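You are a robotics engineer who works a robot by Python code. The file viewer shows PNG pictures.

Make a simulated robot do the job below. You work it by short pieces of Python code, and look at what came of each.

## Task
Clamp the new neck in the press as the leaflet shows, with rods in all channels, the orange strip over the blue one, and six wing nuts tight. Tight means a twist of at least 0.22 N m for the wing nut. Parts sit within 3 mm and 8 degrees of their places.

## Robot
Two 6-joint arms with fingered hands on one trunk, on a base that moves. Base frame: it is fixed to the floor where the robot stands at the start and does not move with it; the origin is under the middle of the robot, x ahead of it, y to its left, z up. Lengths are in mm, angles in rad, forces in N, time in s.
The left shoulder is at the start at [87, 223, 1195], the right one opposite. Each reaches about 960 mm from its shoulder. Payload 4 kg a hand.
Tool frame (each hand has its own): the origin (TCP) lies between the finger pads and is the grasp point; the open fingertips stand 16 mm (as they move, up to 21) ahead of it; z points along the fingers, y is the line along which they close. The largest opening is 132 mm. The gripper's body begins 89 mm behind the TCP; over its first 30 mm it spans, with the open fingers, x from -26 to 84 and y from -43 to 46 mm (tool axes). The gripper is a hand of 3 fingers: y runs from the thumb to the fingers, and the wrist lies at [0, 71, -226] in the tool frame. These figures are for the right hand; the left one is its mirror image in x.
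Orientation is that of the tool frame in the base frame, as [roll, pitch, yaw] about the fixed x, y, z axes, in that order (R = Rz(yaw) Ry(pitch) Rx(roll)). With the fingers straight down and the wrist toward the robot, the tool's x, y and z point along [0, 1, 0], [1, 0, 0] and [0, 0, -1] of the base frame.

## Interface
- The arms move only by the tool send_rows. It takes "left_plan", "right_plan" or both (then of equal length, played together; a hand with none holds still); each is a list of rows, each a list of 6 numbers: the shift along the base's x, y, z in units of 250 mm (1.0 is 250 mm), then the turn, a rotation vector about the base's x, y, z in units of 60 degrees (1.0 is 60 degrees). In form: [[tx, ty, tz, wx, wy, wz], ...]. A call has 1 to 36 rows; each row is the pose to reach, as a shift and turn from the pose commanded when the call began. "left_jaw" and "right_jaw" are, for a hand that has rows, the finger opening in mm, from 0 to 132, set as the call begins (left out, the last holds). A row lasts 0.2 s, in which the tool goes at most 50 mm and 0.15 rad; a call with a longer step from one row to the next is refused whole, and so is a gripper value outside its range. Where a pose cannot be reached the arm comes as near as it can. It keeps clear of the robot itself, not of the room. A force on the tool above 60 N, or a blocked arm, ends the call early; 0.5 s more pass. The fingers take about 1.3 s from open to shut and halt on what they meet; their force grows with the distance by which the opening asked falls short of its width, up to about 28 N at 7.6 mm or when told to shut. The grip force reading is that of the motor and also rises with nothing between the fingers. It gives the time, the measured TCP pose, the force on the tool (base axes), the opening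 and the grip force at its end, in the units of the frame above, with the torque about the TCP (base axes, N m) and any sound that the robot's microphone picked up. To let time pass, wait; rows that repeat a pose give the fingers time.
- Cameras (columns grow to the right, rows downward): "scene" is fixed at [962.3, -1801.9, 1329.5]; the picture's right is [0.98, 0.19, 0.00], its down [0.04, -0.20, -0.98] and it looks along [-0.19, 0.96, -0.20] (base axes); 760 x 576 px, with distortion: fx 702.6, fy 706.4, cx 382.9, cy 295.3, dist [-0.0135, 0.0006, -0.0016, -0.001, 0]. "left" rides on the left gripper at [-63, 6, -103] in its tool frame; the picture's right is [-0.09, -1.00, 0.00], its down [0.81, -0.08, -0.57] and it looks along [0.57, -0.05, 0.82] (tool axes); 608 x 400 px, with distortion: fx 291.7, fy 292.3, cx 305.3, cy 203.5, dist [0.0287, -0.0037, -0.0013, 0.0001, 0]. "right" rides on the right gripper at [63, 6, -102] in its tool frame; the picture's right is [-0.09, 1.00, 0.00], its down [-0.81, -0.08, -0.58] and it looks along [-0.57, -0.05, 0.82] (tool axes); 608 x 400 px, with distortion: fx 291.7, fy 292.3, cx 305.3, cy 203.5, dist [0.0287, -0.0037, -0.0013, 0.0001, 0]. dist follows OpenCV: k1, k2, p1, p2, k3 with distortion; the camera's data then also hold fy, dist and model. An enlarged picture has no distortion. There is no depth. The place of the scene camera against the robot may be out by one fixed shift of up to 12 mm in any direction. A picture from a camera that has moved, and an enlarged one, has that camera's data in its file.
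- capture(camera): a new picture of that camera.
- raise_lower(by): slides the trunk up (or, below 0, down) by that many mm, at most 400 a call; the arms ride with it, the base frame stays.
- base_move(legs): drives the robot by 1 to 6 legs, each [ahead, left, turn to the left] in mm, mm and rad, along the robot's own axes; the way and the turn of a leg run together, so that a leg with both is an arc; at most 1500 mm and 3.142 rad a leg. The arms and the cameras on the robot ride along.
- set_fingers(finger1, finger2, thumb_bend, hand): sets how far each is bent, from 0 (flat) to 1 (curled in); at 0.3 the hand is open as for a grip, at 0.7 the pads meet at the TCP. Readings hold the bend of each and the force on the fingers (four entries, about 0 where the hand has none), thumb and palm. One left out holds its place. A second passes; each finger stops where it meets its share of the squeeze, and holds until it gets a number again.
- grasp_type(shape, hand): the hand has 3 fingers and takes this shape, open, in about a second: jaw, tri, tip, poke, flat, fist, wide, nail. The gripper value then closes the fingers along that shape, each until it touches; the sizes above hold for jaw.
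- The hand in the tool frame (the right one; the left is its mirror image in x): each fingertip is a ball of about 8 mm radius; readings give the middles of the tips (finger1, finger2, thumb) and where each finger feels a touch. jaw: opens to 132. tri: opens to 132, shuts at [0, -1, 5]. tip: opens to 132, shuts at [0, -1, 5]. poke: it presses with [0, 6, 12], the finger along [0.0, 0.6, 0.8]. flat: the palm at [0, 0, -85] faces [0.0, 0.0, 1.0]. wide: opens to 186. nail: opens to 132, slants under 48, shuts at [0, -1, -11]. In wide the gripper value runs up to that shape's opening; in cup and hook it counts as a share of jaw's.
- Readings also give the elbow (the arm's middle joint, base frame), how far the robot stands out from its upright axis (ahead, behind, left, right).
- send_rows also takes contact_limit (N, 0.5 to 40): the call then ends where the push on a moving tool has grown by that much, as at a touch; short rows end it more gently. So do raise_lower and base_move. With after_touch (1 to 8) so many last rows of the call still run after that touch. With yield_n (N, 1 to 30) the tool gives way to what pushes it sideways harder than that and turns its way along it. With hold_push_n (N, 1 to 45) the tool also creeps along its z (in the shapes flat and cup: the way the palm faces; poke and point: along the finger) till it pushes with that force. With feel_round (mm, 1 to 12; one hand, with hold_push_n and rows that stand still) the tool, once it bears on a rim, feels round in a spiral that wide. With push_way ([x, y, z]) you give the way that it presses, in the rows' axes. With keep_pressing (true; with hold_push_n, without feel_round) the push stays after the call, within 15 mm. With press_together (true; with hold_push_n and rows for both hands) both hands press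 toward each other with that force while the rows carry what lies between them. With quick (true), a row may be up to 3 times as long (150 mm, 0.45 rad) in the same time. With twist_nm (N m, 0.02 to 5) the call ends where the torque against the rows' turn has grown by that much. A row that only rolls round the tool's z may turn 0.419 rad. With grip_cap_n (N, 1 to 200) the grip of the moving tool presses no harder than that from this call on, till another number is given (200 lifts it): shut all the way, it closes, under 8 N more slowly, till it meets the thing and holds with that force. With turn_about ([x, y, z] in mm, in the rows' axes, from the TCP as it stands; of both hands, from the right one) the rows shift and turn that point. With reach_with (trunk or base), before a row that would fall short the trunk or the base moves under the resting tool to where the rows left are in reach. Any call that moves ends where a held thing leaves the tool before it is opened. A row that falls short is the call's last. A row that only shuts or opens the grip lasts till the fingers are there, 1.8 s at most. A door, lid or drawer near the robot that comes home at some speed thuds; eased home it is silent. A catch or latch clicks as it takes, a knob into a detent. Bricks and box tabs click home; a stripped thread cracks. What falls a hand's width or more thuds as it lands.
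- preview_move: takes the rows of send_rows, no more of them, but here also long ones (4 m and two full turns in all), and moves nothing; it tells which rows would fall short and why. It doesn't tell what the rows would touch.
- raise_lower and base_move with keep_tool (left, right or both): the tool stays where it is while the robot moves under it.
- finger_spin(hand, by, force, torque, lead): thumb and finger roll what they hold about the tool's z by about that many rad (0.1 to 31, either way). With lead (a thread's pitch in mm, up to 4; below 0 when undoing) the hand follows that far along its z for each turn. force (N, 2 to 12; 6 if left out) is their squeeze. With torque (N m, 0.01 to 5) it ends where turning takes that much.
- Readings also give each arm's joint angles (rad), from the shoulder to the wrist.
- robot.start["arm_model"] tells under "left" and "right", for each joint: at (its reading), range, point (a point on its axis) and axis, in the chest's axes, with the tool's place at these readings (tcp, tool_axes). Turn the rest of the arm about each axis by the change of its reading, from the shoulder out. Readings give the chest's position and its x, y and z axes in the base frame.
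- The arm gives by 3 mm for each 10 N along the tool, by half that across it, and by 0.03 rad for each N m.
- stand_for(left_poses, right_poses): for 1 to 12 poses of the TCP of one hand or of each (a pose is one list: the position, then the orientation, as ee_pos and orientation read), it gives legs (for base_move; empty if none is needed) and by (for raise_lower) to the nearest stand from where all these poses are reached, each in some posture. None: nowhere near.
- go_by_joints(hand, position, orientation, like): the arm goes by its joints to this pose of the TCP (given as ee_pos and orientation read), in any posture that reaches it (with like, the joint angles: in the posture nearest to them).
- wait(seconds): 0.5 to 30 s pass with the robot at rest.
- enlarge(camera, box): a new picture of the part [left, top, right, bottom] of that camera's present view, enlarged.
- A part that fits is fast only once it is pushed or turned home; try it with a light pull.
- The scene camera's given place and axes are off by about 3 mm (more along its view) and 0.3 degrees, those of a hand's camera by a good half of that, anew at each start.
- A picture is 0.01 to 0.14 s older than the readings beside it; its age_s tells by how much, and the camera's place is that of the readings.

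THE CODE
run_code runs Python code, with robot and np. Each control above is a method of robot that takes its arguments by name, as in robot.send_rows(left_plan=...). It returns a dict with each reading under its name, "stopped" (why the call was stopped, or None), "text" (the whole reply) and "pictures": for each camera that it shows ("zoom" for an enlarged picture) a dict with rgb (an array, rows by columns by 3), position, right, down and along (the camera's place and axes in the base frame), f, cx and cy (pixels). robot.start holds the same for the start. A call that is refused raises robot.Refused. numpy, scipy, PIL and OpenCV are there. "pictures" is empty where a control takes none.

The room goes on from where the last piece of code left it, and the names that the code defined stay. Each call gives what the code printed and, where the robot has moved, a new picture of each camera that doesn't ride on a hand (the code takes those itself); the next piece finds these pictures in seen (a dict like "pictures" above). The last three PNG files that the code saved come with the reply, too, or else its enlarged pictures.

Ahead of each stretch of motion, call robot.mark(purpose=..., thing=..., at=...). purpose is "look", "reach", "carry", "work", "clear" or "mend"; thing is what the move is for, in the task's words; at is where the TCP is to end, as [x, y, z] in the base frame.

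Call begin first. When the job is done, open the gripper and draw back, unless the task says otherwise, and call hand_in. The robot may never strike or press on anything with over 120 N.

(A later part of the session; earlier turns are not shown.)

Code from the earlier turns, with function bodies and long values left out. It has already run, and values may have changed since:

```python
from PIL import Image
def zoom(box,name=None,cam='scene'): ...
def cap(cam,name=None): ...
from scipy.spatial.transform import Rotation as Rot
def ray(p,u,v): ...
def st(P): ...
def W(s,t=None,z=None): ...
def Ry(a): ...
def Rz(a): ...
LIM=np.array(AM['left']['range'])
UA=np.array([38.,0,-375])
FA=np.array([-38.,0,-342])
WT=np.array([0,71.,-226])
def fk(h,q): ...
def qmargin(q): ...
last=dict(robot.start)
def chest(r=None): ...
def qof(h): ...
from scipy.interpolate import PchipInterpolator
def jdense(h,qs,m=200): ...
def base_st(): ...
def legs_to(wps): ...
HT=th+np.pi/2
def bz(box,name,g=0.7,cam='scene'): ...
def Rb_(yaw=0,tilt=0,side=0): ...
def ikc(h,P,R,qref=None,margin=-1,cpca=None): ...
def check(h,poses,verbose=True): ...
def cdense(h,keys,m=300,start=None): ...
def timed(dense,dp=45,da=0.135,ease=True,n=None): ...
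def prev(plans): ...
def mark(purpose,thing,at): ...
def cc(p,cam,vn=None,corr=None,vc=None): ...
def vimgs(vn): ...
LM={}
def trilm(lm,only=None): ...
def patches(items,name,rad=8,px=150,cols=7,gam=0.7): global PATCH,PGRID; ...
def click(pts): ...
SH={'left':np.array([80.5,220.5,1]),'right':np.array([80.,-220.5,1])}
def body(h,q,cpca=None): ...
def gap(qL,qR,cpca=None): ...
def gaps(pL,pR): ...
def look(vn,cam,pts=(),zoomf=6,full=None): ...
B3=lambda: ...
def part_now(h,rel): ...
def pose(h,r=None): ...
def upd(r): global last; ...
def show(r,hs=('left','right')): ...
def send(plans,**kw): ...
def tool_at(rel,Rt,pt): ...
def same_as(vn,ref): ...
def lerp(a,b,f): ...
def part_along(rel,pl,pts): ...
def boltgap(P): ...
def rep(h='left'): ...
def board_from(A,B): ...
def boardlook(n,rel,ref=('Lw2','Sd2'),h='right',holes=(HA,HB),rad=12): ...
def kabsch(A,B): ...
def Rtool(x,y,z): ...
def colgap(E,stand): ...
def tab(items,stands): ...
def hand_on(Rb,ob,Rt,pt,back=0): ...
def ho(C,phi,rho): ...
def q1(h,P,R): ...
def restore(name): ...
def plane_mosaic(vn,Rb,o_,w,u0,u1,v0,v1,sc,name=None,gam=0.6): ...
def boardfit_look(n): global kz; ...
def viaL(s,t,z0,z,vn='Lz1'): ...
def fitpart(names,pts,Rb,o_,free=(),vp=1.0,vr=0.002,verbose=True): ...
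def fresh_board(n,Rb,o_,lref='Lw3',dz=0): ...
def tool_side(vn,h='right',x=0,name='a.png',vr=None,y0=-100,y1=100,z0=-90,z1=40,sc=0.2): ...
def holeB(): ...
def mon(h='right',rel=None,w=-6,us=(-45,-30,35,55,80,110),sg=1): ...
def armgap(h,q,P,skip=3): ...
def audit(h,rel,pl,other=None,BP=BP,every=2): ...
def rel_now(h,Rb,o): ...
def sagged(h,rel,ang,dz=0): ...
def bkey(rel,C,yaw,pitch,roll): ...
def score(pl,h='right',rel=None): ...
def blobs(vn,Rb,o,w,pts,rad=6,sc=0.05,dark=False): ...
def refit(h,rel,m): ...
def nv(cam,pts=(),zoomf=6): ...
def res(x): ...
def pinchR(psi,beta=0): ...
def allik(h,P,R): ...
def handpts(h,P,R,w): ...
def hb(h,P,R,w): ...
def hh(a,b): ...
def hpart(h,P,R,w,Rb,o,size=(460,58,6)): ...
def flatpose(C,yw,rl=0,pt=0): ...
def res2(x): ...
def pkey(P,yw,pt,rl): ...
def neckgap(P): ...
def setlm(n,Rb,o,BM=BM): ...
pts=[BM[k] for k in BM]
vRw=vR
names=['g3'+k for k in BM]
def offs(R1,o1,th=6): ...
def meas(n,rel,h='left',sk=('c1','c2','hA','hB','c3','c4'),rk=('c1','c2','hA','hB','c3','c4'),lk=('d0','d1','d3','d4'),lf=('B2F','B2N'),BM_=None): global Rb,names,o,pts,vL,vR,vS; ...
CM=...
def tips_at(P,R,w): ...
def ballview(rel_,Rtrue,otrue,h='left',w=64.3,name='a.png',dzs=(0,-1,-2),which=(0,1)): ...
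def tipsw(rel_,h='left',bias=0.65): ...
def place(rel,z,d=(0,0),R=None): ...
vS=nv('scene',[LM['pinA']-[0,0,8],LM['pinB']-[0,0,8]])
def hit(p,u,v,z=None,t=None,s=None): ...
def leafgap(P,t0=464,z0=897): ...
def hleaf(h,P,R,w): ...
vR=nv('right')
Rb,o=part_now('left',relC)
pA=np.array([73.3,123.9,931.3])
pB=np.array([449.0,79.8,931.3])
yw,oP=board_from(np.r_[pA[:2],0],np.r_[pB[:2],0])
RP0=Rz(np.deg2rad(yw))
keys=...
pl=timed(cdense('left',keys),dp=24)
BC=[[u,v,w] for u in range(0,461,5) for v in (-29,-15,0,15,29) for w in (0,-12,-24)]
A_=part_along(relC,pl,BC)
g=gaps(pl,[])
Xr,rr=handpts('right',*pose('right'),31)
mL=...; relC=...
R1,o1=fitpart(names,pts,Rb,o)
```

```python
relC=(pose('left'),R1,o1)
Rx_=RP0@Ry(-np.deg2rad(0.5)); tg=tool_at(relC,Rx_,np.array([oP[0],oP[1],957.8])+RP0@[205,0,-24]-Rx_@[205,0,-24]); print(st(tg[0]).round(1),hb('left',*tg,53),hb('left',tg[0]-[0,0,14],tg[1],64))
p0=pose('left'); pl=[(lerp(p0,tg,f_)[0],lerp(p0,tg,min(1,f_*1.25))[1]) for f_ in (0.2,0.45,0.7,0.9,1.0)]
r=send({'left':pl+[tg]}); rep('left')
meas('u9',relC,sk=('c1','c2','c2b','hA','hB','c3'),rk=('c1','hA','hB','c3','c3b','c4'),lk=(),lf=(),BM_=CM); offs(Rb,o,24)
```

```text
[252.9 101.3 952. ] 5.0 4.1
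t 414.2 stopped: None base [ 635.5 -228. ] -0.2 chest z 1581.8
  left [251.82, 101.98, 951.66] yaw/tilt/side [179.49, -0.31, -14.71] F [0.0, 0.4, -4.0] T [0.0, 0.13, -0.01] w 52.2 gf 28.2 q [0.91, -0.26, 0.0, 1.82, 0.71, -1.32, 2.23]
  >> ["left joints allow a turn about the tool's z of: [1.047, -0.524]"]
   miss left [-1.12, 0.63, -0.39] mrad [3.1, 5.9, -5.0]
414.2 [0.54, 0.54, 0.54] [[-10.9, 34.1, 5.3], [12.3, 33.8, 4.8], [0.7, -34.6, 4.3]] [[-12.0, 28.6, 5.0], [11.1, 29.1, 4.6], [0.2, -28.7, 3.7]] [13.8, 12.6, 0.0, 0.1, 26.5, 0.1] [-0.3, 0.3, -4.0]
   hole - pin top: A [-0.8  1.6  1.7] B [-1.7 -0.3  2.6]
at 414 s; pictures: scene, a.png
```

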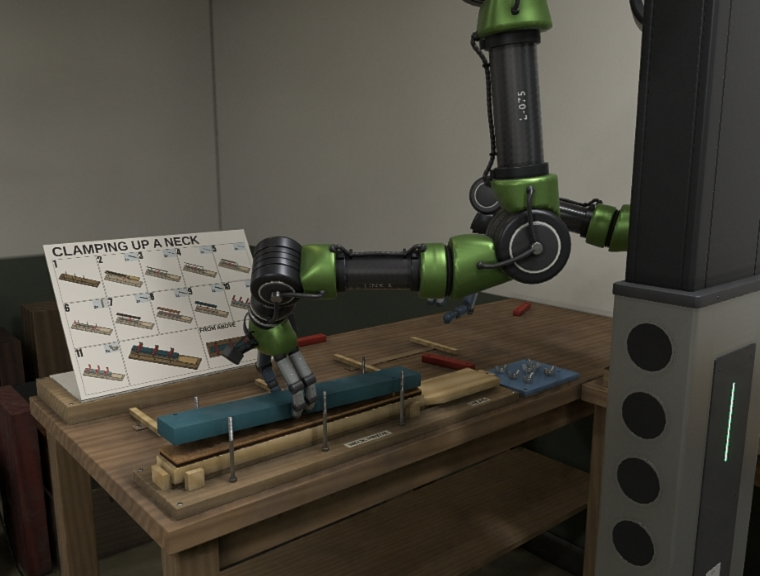

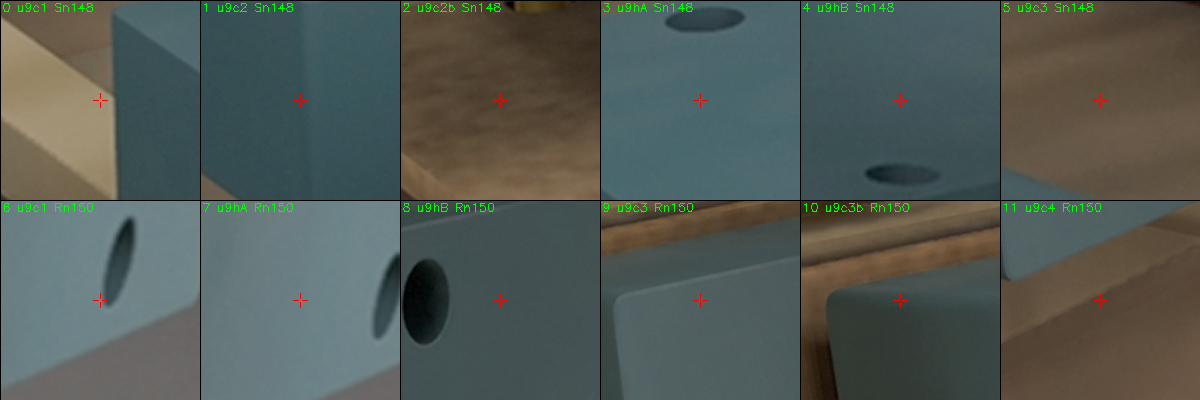

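```python
pc=[(111,8),(705,19),(903,174),(388,297),(426,302),(613,298),(826,295),(1012,282)]
click(pc)
R1,o1=fitpart(names,pts,Rb,o); print(o1.round(2),np.rad2deg(Rot.from_matrix(R1).as_euler('ZYX')).round(2)); offs(R1,o1,24)
for k,pn in (('hA',pA),('hB',pB)): print(k,(st(trilm('u9'+k))-pn).round(2))
look(vS,'scene',[LM['pinA'],LM['pinB']]); patches([('tmpA',vS),('tmpB',vS)],'a.png',rad=22,px=450,cols=2)
print(np.array([R1.T@(st(pose('left')[0]+pose('left')[1]@v)-o1) for v in last['left_fingertips']]).round(1))
```

```text
res [-1.2, 0.0, 1.3, -0.2, -0.0, 0.2, 0.9, 0.5, 0.5, 0.5, -0.5, 0.5, 1.4, 1.5, 0.0, -1.2] {}
[ 48.4 102.  965.6] [ 0.1  2.2 -0.1]
   hole - pin top: A [-0.7  1.1  9.3] B [-1.8 -0.5 -5. ]
hA [-0.1  1.1 33.2]
hB [-0.9 -0.1 19.2]
[[194.6 -34.1 -14.6]
 [216.6 -34.1  -7.4]
 [206.1  34.4  -9.8]]
at 414 s; pictures: a.png
```

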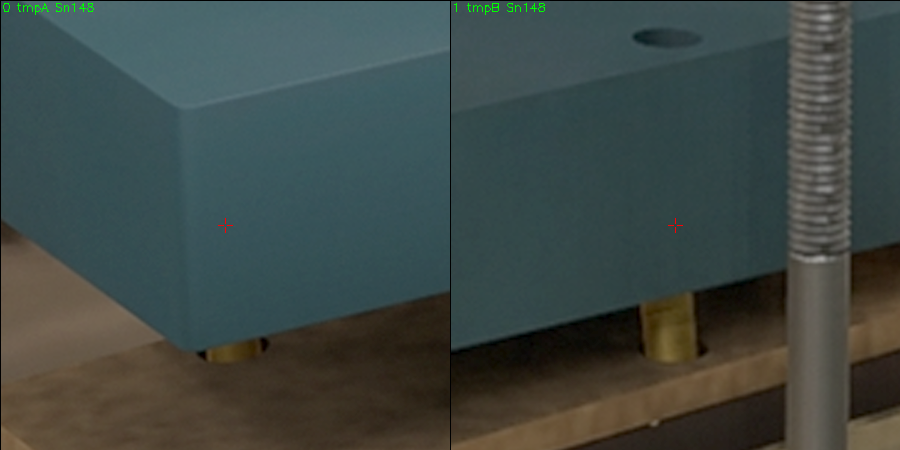

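```python
relC=(pose('left'),R1,o1); p,R=pose('left'); ax=B3()@[0,-1.,0]
pl=[(p+B3()@[0.6*min(1,d/3),-1.1*min(1,d/3),-d],Rot.from_rotvec(np.deg2rad(a_)*ax).as_matrix()@R) for d,a_ in ((1.5,0.3),(3.5,0.7),(5.5,1.0),(7.5,1.2),(9.5,1.3),(11.5,1.3))]
r=send({'left':pl},contact_limit=3); rep('left')
def meas2(n,rel,sk,rk,BM_,rad=16,h='left'):
    global vS,vR,Rb,o,names,pts
    Rb,o=part_now(h,rel); setlm(n,Rb,o,BM_); names=[n+k for k in BM_]; pts=[BM_[k] for k in BM_]
    vS=nv('scene',[LM[n+k] for k in sk]); vR=nv('right',[LM[n+k] for k in rk]); same_as(vR,vRw)
    patches([(n+k,vS) for k in sk]+[(n+k,vR) for k in rk],'a.png',rad=rad,px=300,cols=4)
meas2('u10',relC,('c1','c2b','hA','hB'),('hA','hB','c3','c4'),CM); offs(Rb,o,24)
```

```text
t 415.8 stopped: None base [ 635.5 -228.1] -0.2 chest z 1581.8
  left [251.16, 102.38, 940.17] yaw/tilt/side [179.61, -0.28, -16.02] F [-0.3, -0.7, -3.6] T [-0.01, 0.07, -0.02] w 52.2 gf 27.5 q [0.92, -0.24, 0.0, 1.78, 0.73, -1.32, 2.21]
  >> ["left joints allow a turn about the tool's z of: [1.047, -0.524]"]
   miss left [-1.26, 1.5, 0.0] mrad [-0.7, -0.2, 1.9]
415.8 [0.54, 0.54, 0.54] [[-10.9, 34.1, 5.3], [12.3, 33.8, 4.8], [0.7, -34.6, 4.3]] [[-12.7, 28.8, 4.3], [11.2, 29.3, 4.9], [-0.2, -28.9, 3.7]] [13.4, 13.8, 0.0, 0.0, 27.3, 0.0] [0.4, -0.7, -3.6]
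   hole - pin top: A [-1.1  1.1 -6.3] B [ -1.9   0.3 -12. ]
at 416 s; pictures: scene, a.png
```

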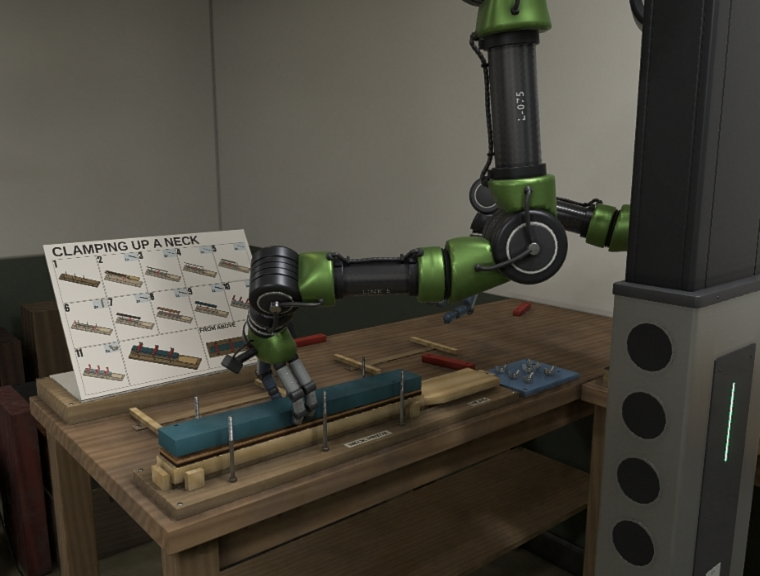

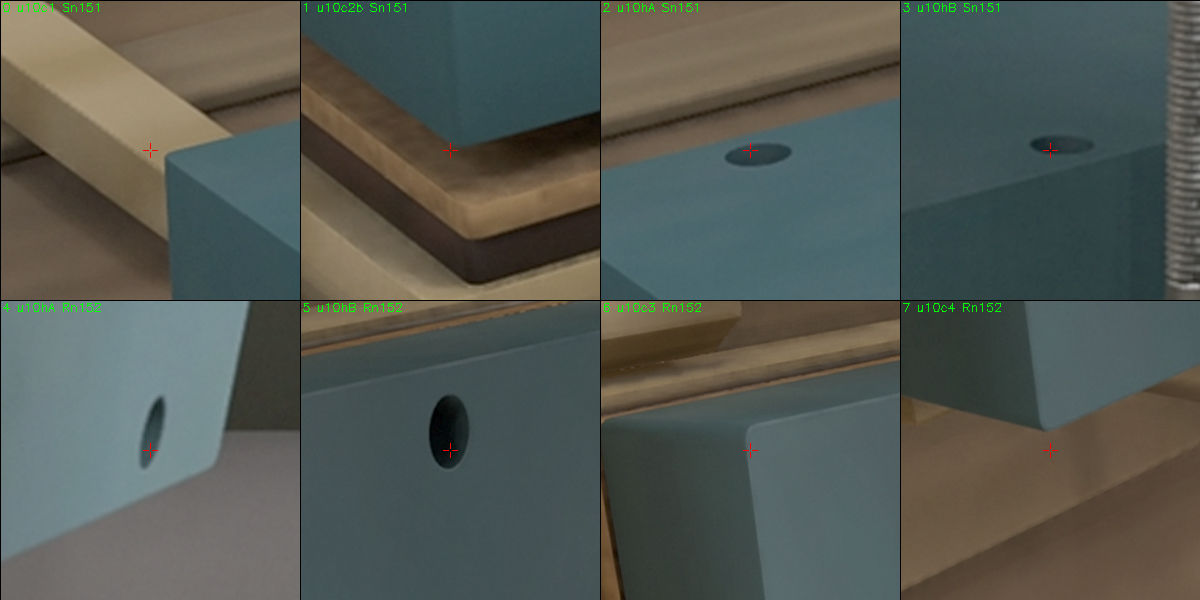

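```python
click([(163,156),(456,150),(758,154),(1062,145),(152,432),(449,432),(745,427),(1046,433)])
R1,o1=fitpart(names,pts,Rb,o); print(o1.round(2),np.rad2deg(Rot.from_matrix(R1).as_euler('ZYX')).round(2)); offs(R1,o1,24)
relC=(pose('left'),R1,o1); p,R=pose('left'); dz=(R1@[205,0,-24]+o1)[2]-918.7; print('gap at grip',dz)
pl=[(p+B3()@[0.1*d,-0.1*d,-d],R) for d in np.array([0.35,0.7,0.9,1.0])*(dz+1.2)]
r=send({'left':pl},contact_limit=4); rep('left')
mark('clear','caul',pose('left')[0]); r=send({'left':[pose('left')]*2},left_jaw=66); rep('left')
bz((130,400,250,491),'a.png'); bz((350,355,450,431),'b.png'); bz((200,10,360,140),'c.png',cam='right');
```

```text
res [-1.6, -0.9, 1.6, 0.7, 0.7, -0.1, -0.0, 0.6, 1.5, 1.5, -0.5, -0.1, 0.9, 2.3, 0.4, -1.1] {}
[ 47.8 100.4 949.5] [ 0.1  0.9 -0.5]
   hole - pin top: A [-0.7 -0.7 -6.4] B [ -1.6  -1.8 -11.7]
gap at grip 3.7083001535268068
t 417.2 stopped: stopped in row 4 (left hand): the force on the tool changed by as much as was asked; the commanded pose now lies on the row's line, as far along as the tool got base [ 635.5 -228. ] -0.2 chest z 1581.7
  left [252.94, 101.57, 936.79] yaw/tilt/side [179.55, -0.37, -16.09] F [-0.9, -0.7, -3.0] T [0.05, 0.04, 0.01] w 49.1 gf 27.9 q [0.92, -0.24, 0.0, 1.77, 0.73, -1.31, 2.2]
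  >> ["left joints allow a turn about the tool's z of: [1.047, -0.524]", "stopped in row 4 (left hand): the force on the tool changed by as much as was asked; the commanded pose now lies on the row's line, as far along as the tool got"]
   miss left [1.29, -0.32, 1.53] mrad [1.6, -1.3, -1.0]
417.2 [0.55, 0.56, 0.55] [[-11.7, 32.1, 5.4], [12.6, 32.6, 3.9], [-0.1, -32.2, 3.1]] [[-11.7, 29.1, 4.8], [11.1, 28.9, 5.2], [0.4, -29.2, 3.7]] [13.0, 14.1, 0.1, 0.0, 27.1, 0.0] [0.0, -1.1, -3.0]
t 418.6 stopped: None base [ 635.5 -228.1] -0.2 chest z 1581.8
  left [252.99, 101.29, 936.6] yaw/tilt/side [179.55, -0.34, -16.1] F [-0.3, -0.7, -0.4] T [-0.02, 0.01, 0.01] w 65.6 gf 0.0 q [0.92, -0.24, 0.0, 1.77, 0.73, -1.31, 2.2]
  >> ["left joints allow a turn about the tool's z of: [1.047, -0.524]"]
   miss left [0.05, -0.28, -0.19] mrad [-0.6, -0.2, -0.0]
418.6 [0.5, 0.5, 0.5] [[-11.8, 40.9, 5.2], [11.5, 41.4, 5.3], [-0.1, -41.7, 3.5]] None [0.0, 0.0, 0.0, 0.0, 0.0, 0.0] [0.4, -0.7, -0.4]
at 419 s; pictures: scene, a.png, b.png, c.png
```

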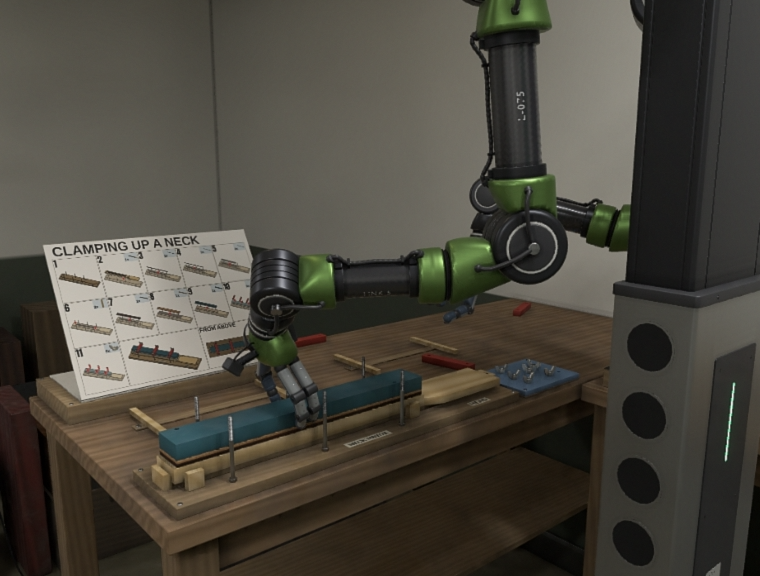

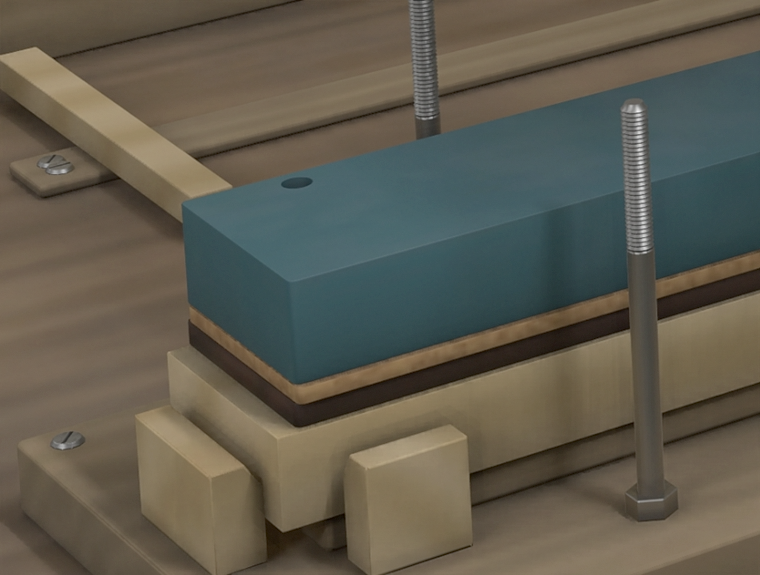

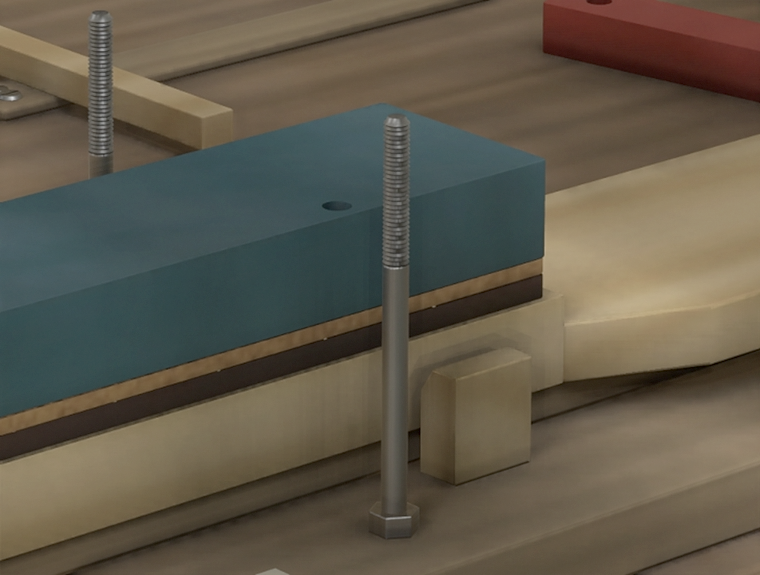

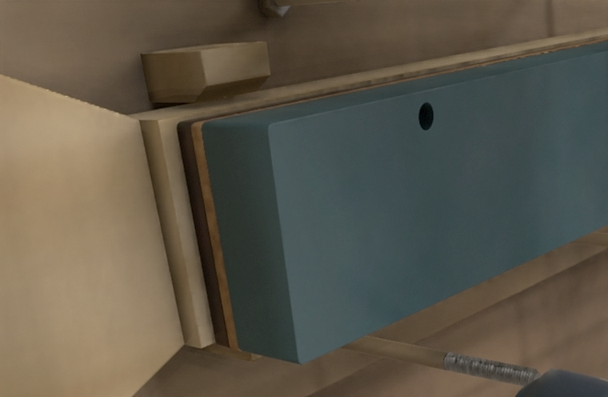

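```python
Rb,o=np.eye(3),np.array([48.5,100.1,942.7])
SM={'hA':(25.2,23,0),'hB':(400,-23,0),'k2':(0,-29,-24),'k3':(460,-29,-24),'k4':(460,29,-24),'f2':(0,-29,-33.4),'f3':(460,-29,-33.4),'f4':(460,29,-33.4),'n2':(-5,-29,-33.4),'n3':(465,-29,-33.4),'n4':(465,29,-33.4)}
setlm('z1',Rb,o,SM); vS=nv('scene',[LM['z1'+k] for k in SM]); vR=nv('right',[LM['z1'+k] for k in SM]); same_as(vR,vRw)
patches([('z1'+k,vS) for k in ('hA','hB','k2','f2','n2','k3','f3','n3')]+[('z1'+k,vR) for k in ('hA','hB','k3','f3','n3','k4','f4','n4')],'a.png',rad=7,px=200,cols=6)
bz((270,290,560,400),'b.png');
```

```text
at 419 s; pictures: a.png, b.png
```

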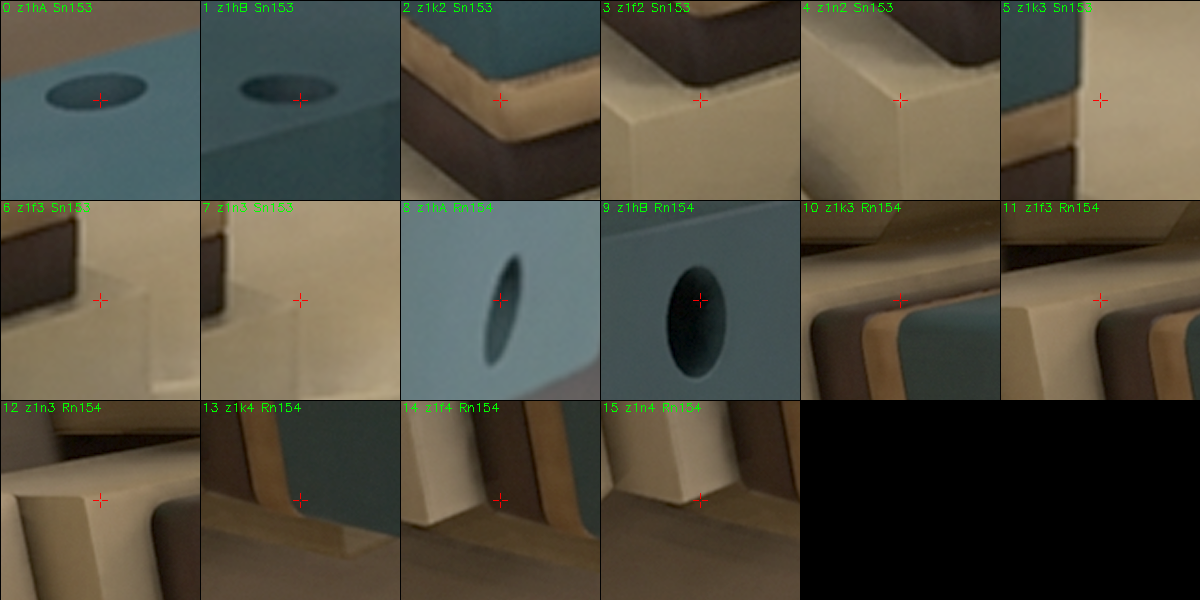

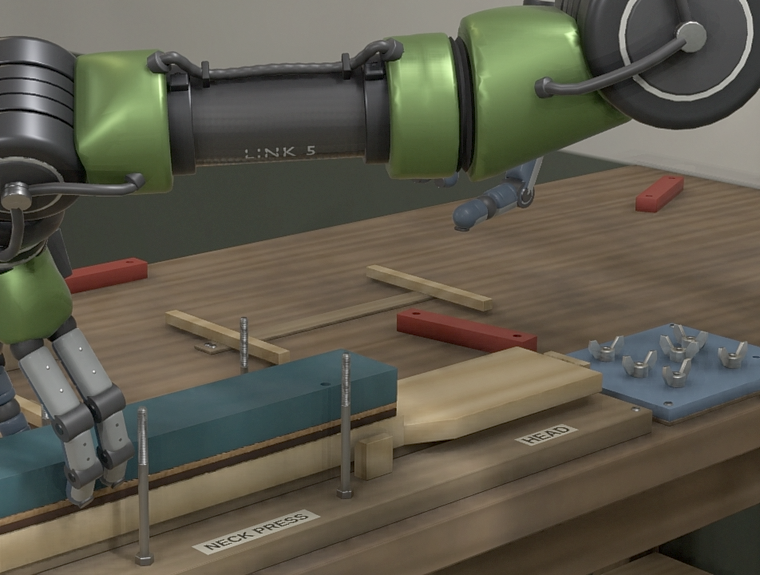

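```python
print(UA,FA,SH,WT,LIM.round(2).tolist())
items=[('b2 R','right',(779,272,877),Rb_(-79.5)),('b2 L','left',(779,272,877),Rb_(100.5)),
('b1 R a','right',(630,628,877),Rb_(0)),('b1 R b','right',(630,628,877),Rb_(180)),('b1 L a','left',(630,628,877),Rb_(0)),('b1 L b','left',(630,628,877),Rb_(180)),
('b3 R a','right',(1340,509,877),Rb_(24)),('b3 R b','right',(1340,509,877),Rb_(204))]
for s in (119,279,439):
    for h in ('left','right'):
        for y in (90,-90): items.append((f'{s} {h[0]} {y}',h,(s,100,975),Rb_(y)))
tab(items,[(635,-228,1581),(635,-100,1450),(635,-30,1400),(600,-30,1330),(500,-114,1580)])
Image.fromarray(vimgs('Lw3')[0]['rgb']).save('b.png'); bz((160,420,760,576),'a.png');
```

```text
[  38.    0. -375.] [ -38.    0. -342.] {'left': array([ 80.5, 220.5,   1. ]), 'right': array([  80. , -220.5,    1. ])} [   0.   71. -226.] [[-1.87, 1.87], [-1.15, 2.16], [0.0, 0.0], [0.03, 2.57], [-2.86, 2.86], [-2.01, 2.01], [-3.0, 3.0]]
                          (635, -228, 1581)              (635, -100, 1450)               (635, -30, 1400)               (600, -30, 1330)              (500, -114, 1580)
b2 R              m0.51 e1.14 0.7 r1.3 c197       m0.19 e1.96 0.7 r1.6 c78       m0.11 e2.25 0.7 r1.7 c49      m-0.15 e2.41 0.8 r1.7 c48      m0.24 e1.44 0.6 r1.0 c119
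b2 L              m0.73 e0.76 0.7 r2.0 c219      m0.48 e1.69 0.4 r2.5 c118      m0.29 e1.94 0.3 r2.7 c105      m0.19 e2.00 0.2 r2.8 c110      m0.58 e0.62 0.5 r2.4 c186
b1 R a                                  ---                            ---                            ---     m-0.16 e0.50 0.2 r0.3 c385                            ---
b1 R b                                  ---    m0.43 e0.55 -0.4 r-2.6 c334    m0.33 e1.23 -0.3 r-2.7 c255    m0.21 e1.45 -0.2 r-2.8 c258                            ---
b1 L a                                  ---                            ---                            ---                            ---                            ---
b1 L b                                  ---    m0.40 e0.61 -0.3 r-2.6 c330    m0.31 e1.25 -0.3 r-2.7 c253    m0.32 e1.34 -0.3 r-2.7 c266                            ---
b3 R a                                  ---                            ---                            ---                            ---                            ---
b3 R b                                  ---                            ---      m0.48 e0.52 0.7 r1.6 c418      m0.48 e0.51 0.7 r1.7 c437                            ---
119 l 90         m-0.18 e1.47 0.5 r0.8 c201     m-0.67 e1.97 0.5 r0.7 c162     m-0.87 e2.11 0.3 r0.4 c163                            ---      m-0.23 e1.96 0.4 r0.7 c36
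119 l -90        m0.77 e1.80 -0.5 r-2.2 c95     m0.24 e2.32 -0.3 r-2.7 c44     m0.04 e2.49 -0.1 r-3.0 c56    m-0.13 e2.70 -0.2 r-3.0 c69    m0.43 e2.14 -0.6 r-2.0 c-60
119 r 90                                ---                            ---                            ---                            ---                            ---
119 r -90                               ---      m0.15 e0.24 0.2 r2.9 c124      m-0.05 e0.73 0.1 r3.1 c84      m-0.06 e1.14 0.1 r3.1 c84      m0.20 e1.00 0.2 r2.8 c111
279 l 90          m-0.07 e1.83 0.6 r1.1 c83      m-0.56 e2.36 0.6 r1.0 c29   m-0.82 e2.52 -2.3 r-0.7 c442      m-0.96 e2.74 1.5 r1.8 c54      m0.16 e2.15 0.6 r1.2 c-48
279 l -90        m0.55 e1.98 -0.7 r-1.8 c33    m0.02 e2.55 -0.6 r-2.1 c-55   m-0.19 e2.75 -0.4 r-2.5 c-80   m-0.40 e2.97 -0.6 r-2.3 c-80    m0.17 e2.15 -0.6 r-1.2 c129
279 r 90                                ---   m-0.22 e0.64 -0.1 r-0.2 c118    m-0.43 e0.89 -0.1 r-0.1 c84    m-0.70 e1.24 -0.1 r-0.2 c84   m-0.19 e1.10 -0.2 r-0.3 c108
279 r -90         m0.49 e0.89 0.4 r2.5 c161      m0.09 e1.50 0.2 r2.9 c103      m-0.05 e1.64 0.1 r3.1 c79      m-0.06 e1.86 0.1 r3.1 c80       m0.27 e1.63 0.3 r2.7 c93
439 l 90           m0.27 e1.98 0.7 r1.5 c35     m-0.03 e2.56 0.7 r1.5 c-36     m-0.26 e2.77 0.7 r1.1 c-80     m-0.41 e2.97 0.8 r1.8 c-19      m0.43 e2.14 0.6 r2.0 c140
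439 l -90        m0.14 e1.96 -0.7 r-1.3 c83   m-0.25 e2.52 -0.7 r-1.3 c154   m-0.55 e2.72 -0.6 r-0.9 c238   m-0.89 e2.83 -1.3 r-1.6 c171   m-0.23 e1.96 -0.4 r-0.7 c133
439 r 90       m-0.09 e0.99 -0.3 r-0.6 c155   m-0.59 e1.57 -0.3 r-0.4 c100    m-0.77 e1.71 -0.2 r-0.2 c78    m-0.98 e1.92 -0.5 r-0.6 c79    m-0.30 e1.68 -0.3 r-0.5 c96
439 r -90         m0.58 e1.53 0.4 r2.4 c115       m0.16 e2.03 0.2 r2.8 c93      m-0.02 e2.17 0.1 r3.0 c83      m-0.04 e2.37 0.1 r3.0 c80      m0.52 e1.99 0.4 r2.5 c139
at 419 s; pictures: b.png, a.png
```

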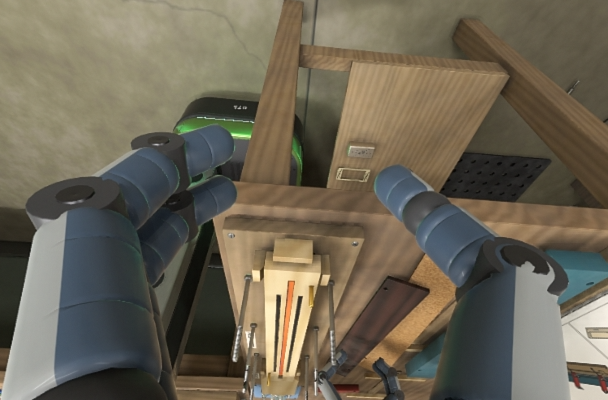

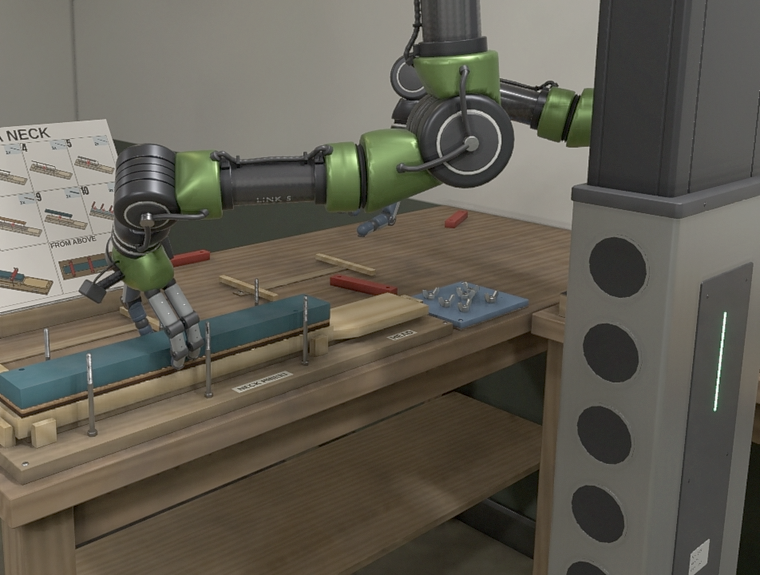

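```python
zS=cc(zoom([160,420,760,576]),'scene',vS); pL3=vimgs('Lw3')[0]
def linex(obs):
    A=[];b=[]
    for p,u,v in obs:
        o_,d=ray(p,u,v); o_=st(o_); d=B3().T@d; n=np.array([-d[2],d[1]]); n/=np.linalg.norm(n); A.append(n); b.append(n@o_[1:])
    x,res_,_,_=np.linalg.lstsq(np.array(A),np.array(b),rcond=None); return x.round(1),(np.array(A)@x-b).round(1)
print('shelf',linex([(pL3,353,63),(pL3,331,178),(zS,300,572),(zS,536,466)]))
print('table edge',hit(zS,20,497,z=860),hit(zS,520,318,z=860))
print('base front',[hit(pL3,303,160,z=z) for z in (150,250,300)])
print(robot.start['text'][:1500])
```

```text
shelf (array([211.1, 395.2]), array([  1.5,  -2.3, -16.7,  17.3]))
table edge [ 12.6   3.7 860. ] [864.5   0.5 860. ]
base front [array([509.8, 133.1, 150. ]), array([429.4, 128.7, 250. ]), array([389.2, 126.5, 300. ])]
clock: 0.0
left_ee_pos: [687.9, 431.5, 653.8]
left_orientation: [2.67, -0.163, 1.599]
left_force: [0.3, 0.7, -0.8]
left_torque: [0.0, 0.03, 0.0]
left_width: 131.6
left_finger_force: 0.1
left_shape: jaw
left_bend: [0.3, 0.3, 0.3]
left_finger forces: [0.0, 0.1, 0.0, 0.0, 0.1, 0.1]
left_fingertips: [[-12.3, 74.1, 4.7], [12.0, 74.5, 5.1], [0.5, -75.9, 3.6]]
left_joint angles: [0.356, 0.679, 0.0, 0.805, -0.19, -1.67, -0.297]
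left_elbow: [337.8, 309.8, 927.4]
right_ee_pos: [184.9, -282.4, 1328.0]
right_orientation: [-3.118, -0.015, 1.482]
right_force: [15.7, -0.2, 1.0]
right_torque: [0.03, -0.04, -0.11]
right_width: 131.6
right_finger_force: 0.1
right_shape: jaw
right_bend: [0.3, 0.3, 0.31]
right_finger forces: [0.0, 0.0, 0.0, 0.1, 0.1, 0.0]
right_fingertips: [[11.7, 74.2, 4.7], [-12.5, 73.6, 5.0], [0.1, -67.6, 6.8]]
right_touch: [-, -, [-5.0, -74.6, 10.8]]
right_joint angles: [0.082, 1.641, 0.0, 2.157, 0.026, 1.763, 0.01]
right_elbow: [446.6, -254.9, 1260.6]
trunk travel left (down, up): [-448.0, 392.0]
robot x, y, heading: [1.9, 5.7, -0.015]
stands out: [758.0, 291.0, 463.0, 347.0]
chest position: [-4.3, -36.4, 1201.2]
chest axes: [[0.9998, -0.019, 0.0058], [0.0188, 0.9992, 0.0343], [-0.0064, -0.0342, 0.9994]]
at 419 s; pictures: 2995_zoom.png
```

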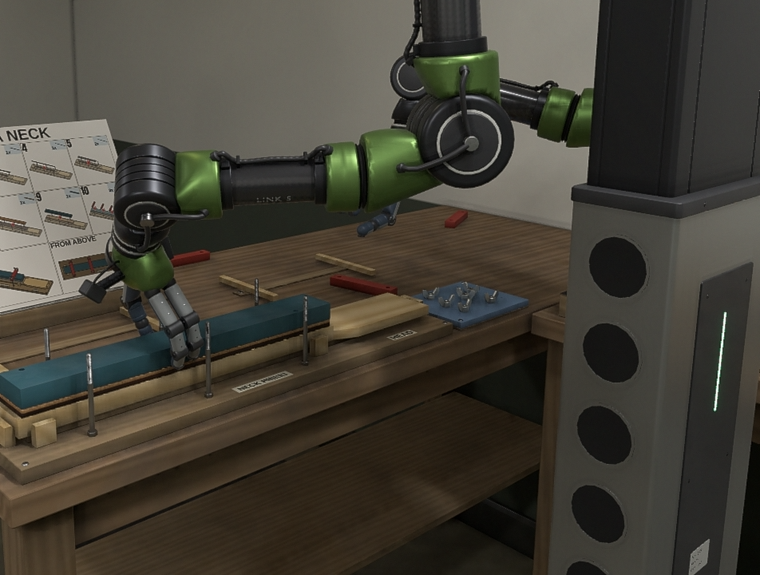

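```python
cp,ca=chest()
SF=(635,-55,1345)
b1=np.array([628,627.5,876.]); b3=np.array([1340,509,876.3]); y3=np.rad2deg(np.arctan2(530.3-487.7,1387-1292.9))
tab([('b1',"left",b1+[0,0,d],Rb_(180)) for d in (1,45)]+[('b3',"right",b3+[0,0,d],Rb_(180+y3)) for d in (1,45)],[SF,(635,-55,1320),(635,-55,1370)])
sh=np.array([0,-228.1+55,1581.8-1345])
PL=(W(b1+[0,0,48]+sh),Rb_(180)); PR=(W(b3+[0,0,48]+sh),Rb_(180+y3))
qL=[q for q in allik('left',*PL) if q[5]<0 and q[6]<0 and qmargin(q)>0][0]; qR=[q for q in allik('right',*PR) if q[5]<0 and qmargin(q)>0][0]; print(qL.round(2),qR.round(2))
def armlow(h,q,cpca=None):
    bd=body(h,q,cpca); S_=st(bd[:,:3]); return round(min(boltgap(S_[k:k+1])-bd[k,3] for k in range(len(bd)))),round(min(leafgap(S_[k:k+1])-bd[k,3] for k in range(len(bd)))),round((S_[:-1,2]-bd[:-1,3]).min()),round((S_[:,0]+bd[:,3]).max())
cF=(W(*SF),ca); print('at the far stand: bolt, leaflet, lowest, max s',armlow('left',qL,cF),armlow('right',qR,cF))
p,R=pose('left'); up=[(W(250,101,975),R),(W(246,104,1020),Rb_(178,0,-12))]
qup=ikc('left',*up[-1]); print(qup.round(2))
def jpath(h,q0,qs,m=200):
    qs=np.array([q0]+list(qs),float); d=np.r_[0,np.cumsum(np.abs(np.diff(qs,axis=0)).max(1))]; Q=PchipInterpolator(d,qs)(np.linspace(0,d[-1],m)); cp,ca=chest(); out=[]
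    for q in Q: p,R,_,_=fk(h,q); out.append((ca@p+cp,ca@R))
    return out,Q
dLj,QL=jpath('left',qup,[qL]); dRj,QR=jpath('right',qof('right'),[qR])
for i in range(0,200,20): print(st(dLj[i][0]).round(),armlow('left',QL[i]),'|',st(dRj[i][0]).round(),armlow('right',QR[i]),round(gap(QL[i],QR[i])))
```

```text
(635, -55, 1345)               (635, -55, 1320)               (635, -55, 1370)
b1              m0.26 e1.27 -0.3 r-2.7 c278    m0.24 e1.32 -0.3 r-2.8 c281    m0.28 e1.22 -0.3 r-2.7 c275
b1              m0.23 e1.36 -0.3 r-2.8 c285    m0.21 e1.40 -0.2 r-2.8 c290    m0.25 e1.31 -0.3 r-2.8 c280
b3                m0.58 e0.62 0.7 r1.8 c425      m0.56 e0.72 0.7 r1.8 c422      m0.43 e0.47 0.7 r1.7 c433
b3                m0.51 e0.78 0.7 r1.8 c422      m0.46 e0.84 0.7 r1.9 c423      m0.57 e0.70 0.7 r1.8 c423
[-0.4  0.6  0.   1.4 -0.2 -1.3 -2.8] [ 0.9  0.9  0.   0.8  0.7 -1.5  1.9]
at the far stand: bolt, leaflet, lowest, max s (58, 58, 919, 681) (472, 633, 919, 1434)
[ 0.9 -0.3  0.   2.   0.7 -1.5  2.3]
[ 246.  104. 1020.] (50, 346, 1014, 542) | [ 594.  107. 1049.] (153, 380, 1028, 961) 209
[ 193.  154. 1018.] (62, 303, 1012, 515) | [ 614.  205. 1048.] (172, 311, 1025, 943) 260
[ 165.  232. 1039.] (89, 249, 1027, 502) | [ 662.  298. 1049.] (245, 270, 1026, 943) 271
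[ 178.  324. 1075.] (157, 186, 1053, 502) | [ 734.  376. 1052.] (317, 285, 1030, 943) 271
[ 235.  408. 1111.] (193, 131, 1081, 502) | [ 825.  433. 1057.] (410, 344, 1036, 946) 271
[ 324.  466. 1138.] (186, 93, 1104, 502) | [ 926.  466. 1064.] (443, 405, 1046, 1015) 271
[ 423.  490. 1149.] (184, 76, 1117, 502) | [1029.  474. 1073.] (481, 499, 1058, 1094) 271
[ 511.  487. 1147.] (189, 86, 1122, 533) | [1125.  459. 1086.] (529, 599, 1075, 1179) 271
[ 572.  469. 1141.] (201, 110, 1125, 595) | [1211.  428. 1105.] (583, 691, 1097, 1265) 271
[ 607.  454. 1142.] (220, 144, 1134, 641) | [1283.  384. 1130.] (640, 757, 1124, 1349) 271
at 419 s; pictures: none, as the robot has not moved
```

```python
def blend(d,tg):
    e=tg[0]-d[-1][0]; er=Rot.from_matrix(tg[1]@d[-1][1].T).as_rotvec(); n=len(d)
    return [(p+e*i/(n-1),Rot.from_rotvec(er*i/(n-1)).as_matrix()@R) for i,(p,R) in enumerate(d)]
dL=cdense('left',up,m=40)[:-1]+blend(dLj,PL); dR=blend(jdense('right',[qR])[0],PR)
plL=timed(dL,dp=34,da=0.147,ease=False); print(len(plL)); plR=timed(dR,n=min(len(plL),36))
print(max(Rot.from_matrix(b[1]@a[1].T).magnitude() for a,b in zip(plR,plR[1:])),max(Rot.from_matrix(b[1]@a[1].T).magnitude() for a,b in zip(plL,plL[1:])))
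check('left',plL); check('right',plR); print([float(hb('left',a,b,66)) for a,b in plL[:8]]); gaps(plL,plR)
```

```text
46
0.12271397306366612 0.14658286495584874
  left: 46 rows, min margin 0.22 at 45, max dq 0.12, elbow z>= 1206, end q [-0.38, 0.58, 0.0, 1.38, -0.25, -1.31, -2.78]
  right: 36 rows, min margin 0.30 at 0, max dq 0.09, elbow z>= 1206, end q [0.88, 0.9, 0.0, 0.81, 0.67, -1.51, 1.86]
[7.7, 25.7, 42.0, 46.8, 54.3, 63.9, 53.2, 47.2]
  arm gap 215 at 0
at 419 s; pictures: none, as the robot has not moved
```

```python
plL=timed(dL,dp=34,da=0.14); n=len(plL); plR=timed(dR,n=n); k=n//2
print(n,max(Rot.from_matrix(b[1]@a[1].T).magnitude() for a,b in zip(plL,plL[1:])))
mark('reach','red bars',W(b1))
if prev({'left':plL[:k],'right':plR[:k]}):
    r=send({'left':plL[:k],'right':plR[:k]})
    if r['stopped'] is None and prev({'left':plL[k:],'right':plR[k:]}): r=send({'left':plL[k:],'right':plR[k:]},left_jaw=38,right_jaw=38)
cap('left','c.png'); cap('right','b.png');
```

```text
50 0.13838582687885675
every row is in reach
t 424.8 stopped: None base [ 635.5 -228.1] -0.2 chest z 1580.7
  left [302.17, 455.28, 1133.15] yaw/tilt/side [27.86, 66.7, 23.25] F [-0.7, -0.1, -0.1] T [0.0, 0.01, 0.01] w 65.6 gf 0.1 q [0.28, 0.15, 0.0, 1.72, 0.22, -1.4, -0.11]
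  right [927.47, 466.01, 1063.37] yaw/tilt/side [-50.97, 34.0, -30.64] F [0.3, -1.5, -0.9] T [-0.02, 0.02, 0.02] w 31.0 gf 0.0 q [0.2, 0.33, 0.0, 1.43, 0.42, -1.62, 0.41]
  >> ["left joints allow a turn about the tool's z of: [2.618, -2.967]", "right joints allow a turn about the tool's z of: [2.269, -3.491]"]
   miss left [0.66, 0.14, 0.22] mrad [-4.6, 0.2, 3.0]
   miss right [-0.81, -0.71, 0.1] mrad [-4.4, 0.4, 0.5]
every row is in reach
t 431.2 stopped: None base [ 635.5 -228.1] -0.2 chest z 1581.5
  left [626.65, 452.55, 1162.03] yaw/tilt/side [-179.95, 0.59, 0.07] F [-0.6, -0.6, -0.9] T [0.01, 0.01, 0.01] w 37.1 gf 0.0 q [-0.37, 0.58, 0.0, 1.4, -0.25, -1.33, -2.79]
  right [1340.14, 336.58, 1161.96] yaw/tilt/side [-155.65, 0.36, -0.03] F [1.4, -0.4, 0.2] T [0.05, 0.0, 0.0] w 38.8 gf 0.1 q [0.88, 0.88, 0.0, 0.86, 0.66, -1.53, 1.88]
  >> ["left joints allow a turn about the tool's z of: [0.175, -1.745]", "right joints allow a turn about the tool's z of: [1.047, -0.524]"]
   miss left [-1.35, -1.85, 1.23] mrad [-10.3, 1.1, 0.9]
   miss right [0.14, 0.68, 0.86] mrad [-5.4, -3.1, -0.1]
at 431 s; pictures: scene, c.png, b.png
```

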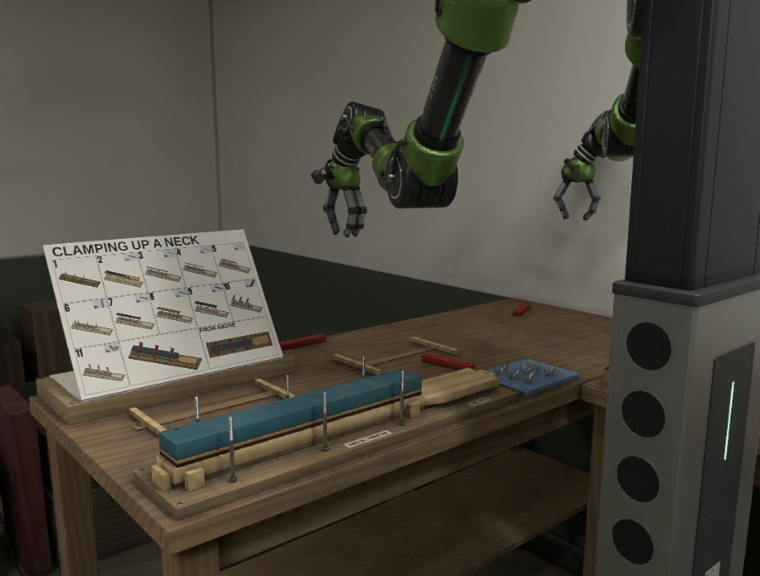

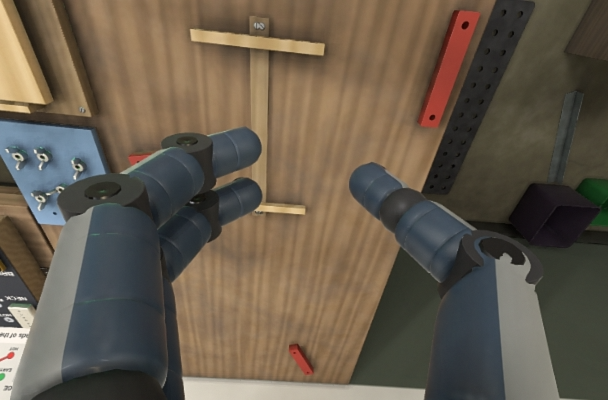

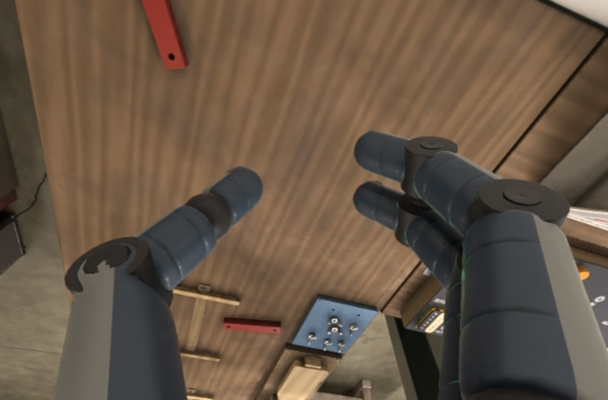

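```python
LM['b1L']=W(576,628,875.9)
vL=nv('left',[LM['b1L'],LM['b1R'],W(630,628,876),LM['b3N'],LM['b3F']]); vS=nv('scene',[LM['b1L'],LM['b1R'],LM['b3N'],LM['b3F'],LM['b2N'],LM['b2F']]); vR=nv('right',[LM['b3N'],LM['b2N'],LM['b2F']])
patches([('b1L',vL),('b1R',vL),('b1R',vS),('b3N',vR),('b3N',vS),('b3F',vS),('b2N',vS),('b2F',vS)],'a.png',rad=20,px=300,cols=4)
plane_mosaic(vL,np.eye(3),np.array([628,628,875.9]),0,-80,80,-30,40,0.15,'b.png');
```

```text
at 431 s; pictures: a.png, b.png
```

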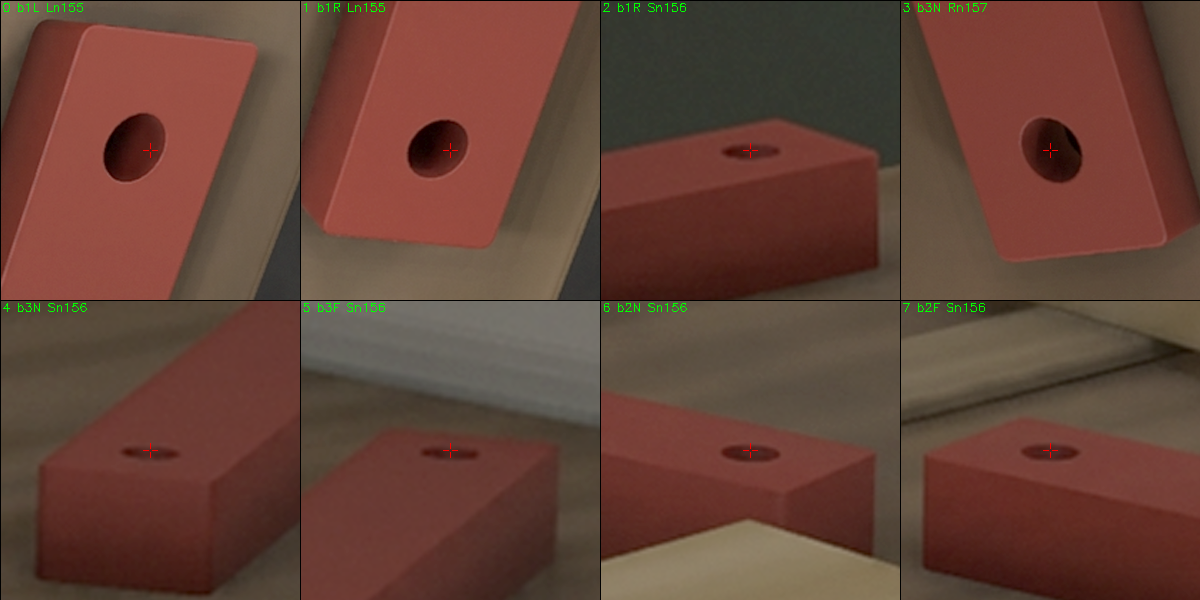

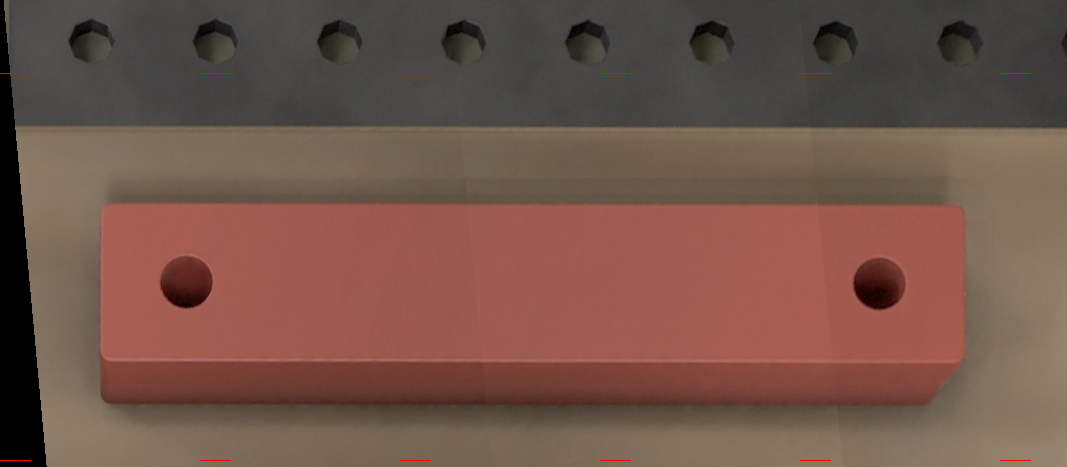

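```python
r=upd(robot.base_move(legs=legs_to([(635,-56,HT)]))); show(r,('left','right'))
if r['stopped'] is None and abs(base_st()[0][1]+56)<15:
    r=upd(robot.raise_lower(by=-236)); show(r,('left','right'))
cap('left','c.png'); cap('right','b.png');
```

```text
t 436.1 stopped: stopped in leg 1: the robot was blocked (the scanner: something stands in the base's way); the commanded pose is now the measured one base [ 638.1 -136. ] -0.4 chest z 1581.2
  left [627.07, 543.86, 1162.06] yaw/tilt/side [-179.9, 0.43, 0.14] F [-0.4, -0.1, -0.3] T [0.0, 0.0, 0.02] w 37.1 gf 0.0 q [-0.37, 0.58, 0.0, 1.4, -0.25, -1.33, -2.79]
  right [1341.42, 428.38, 1162.73] yaw/tilt/side [-155.65, 0.47, -0.06] F [0.2, -0.2, 0.3] T [-0.02, 0.01, -0.03] w 38.8 gf 0.1 q [0.88, 0.88, 0.0, 0.86, 0.66, -1.53, 1.88]
  >> ['stops so far: 1', "stopped in leg 1: the robot was blocked (the scanner: something stands in the base's way); the commanded pose is now the measured one"]
at 436 s; pictures: scene, c.png, b.png
```

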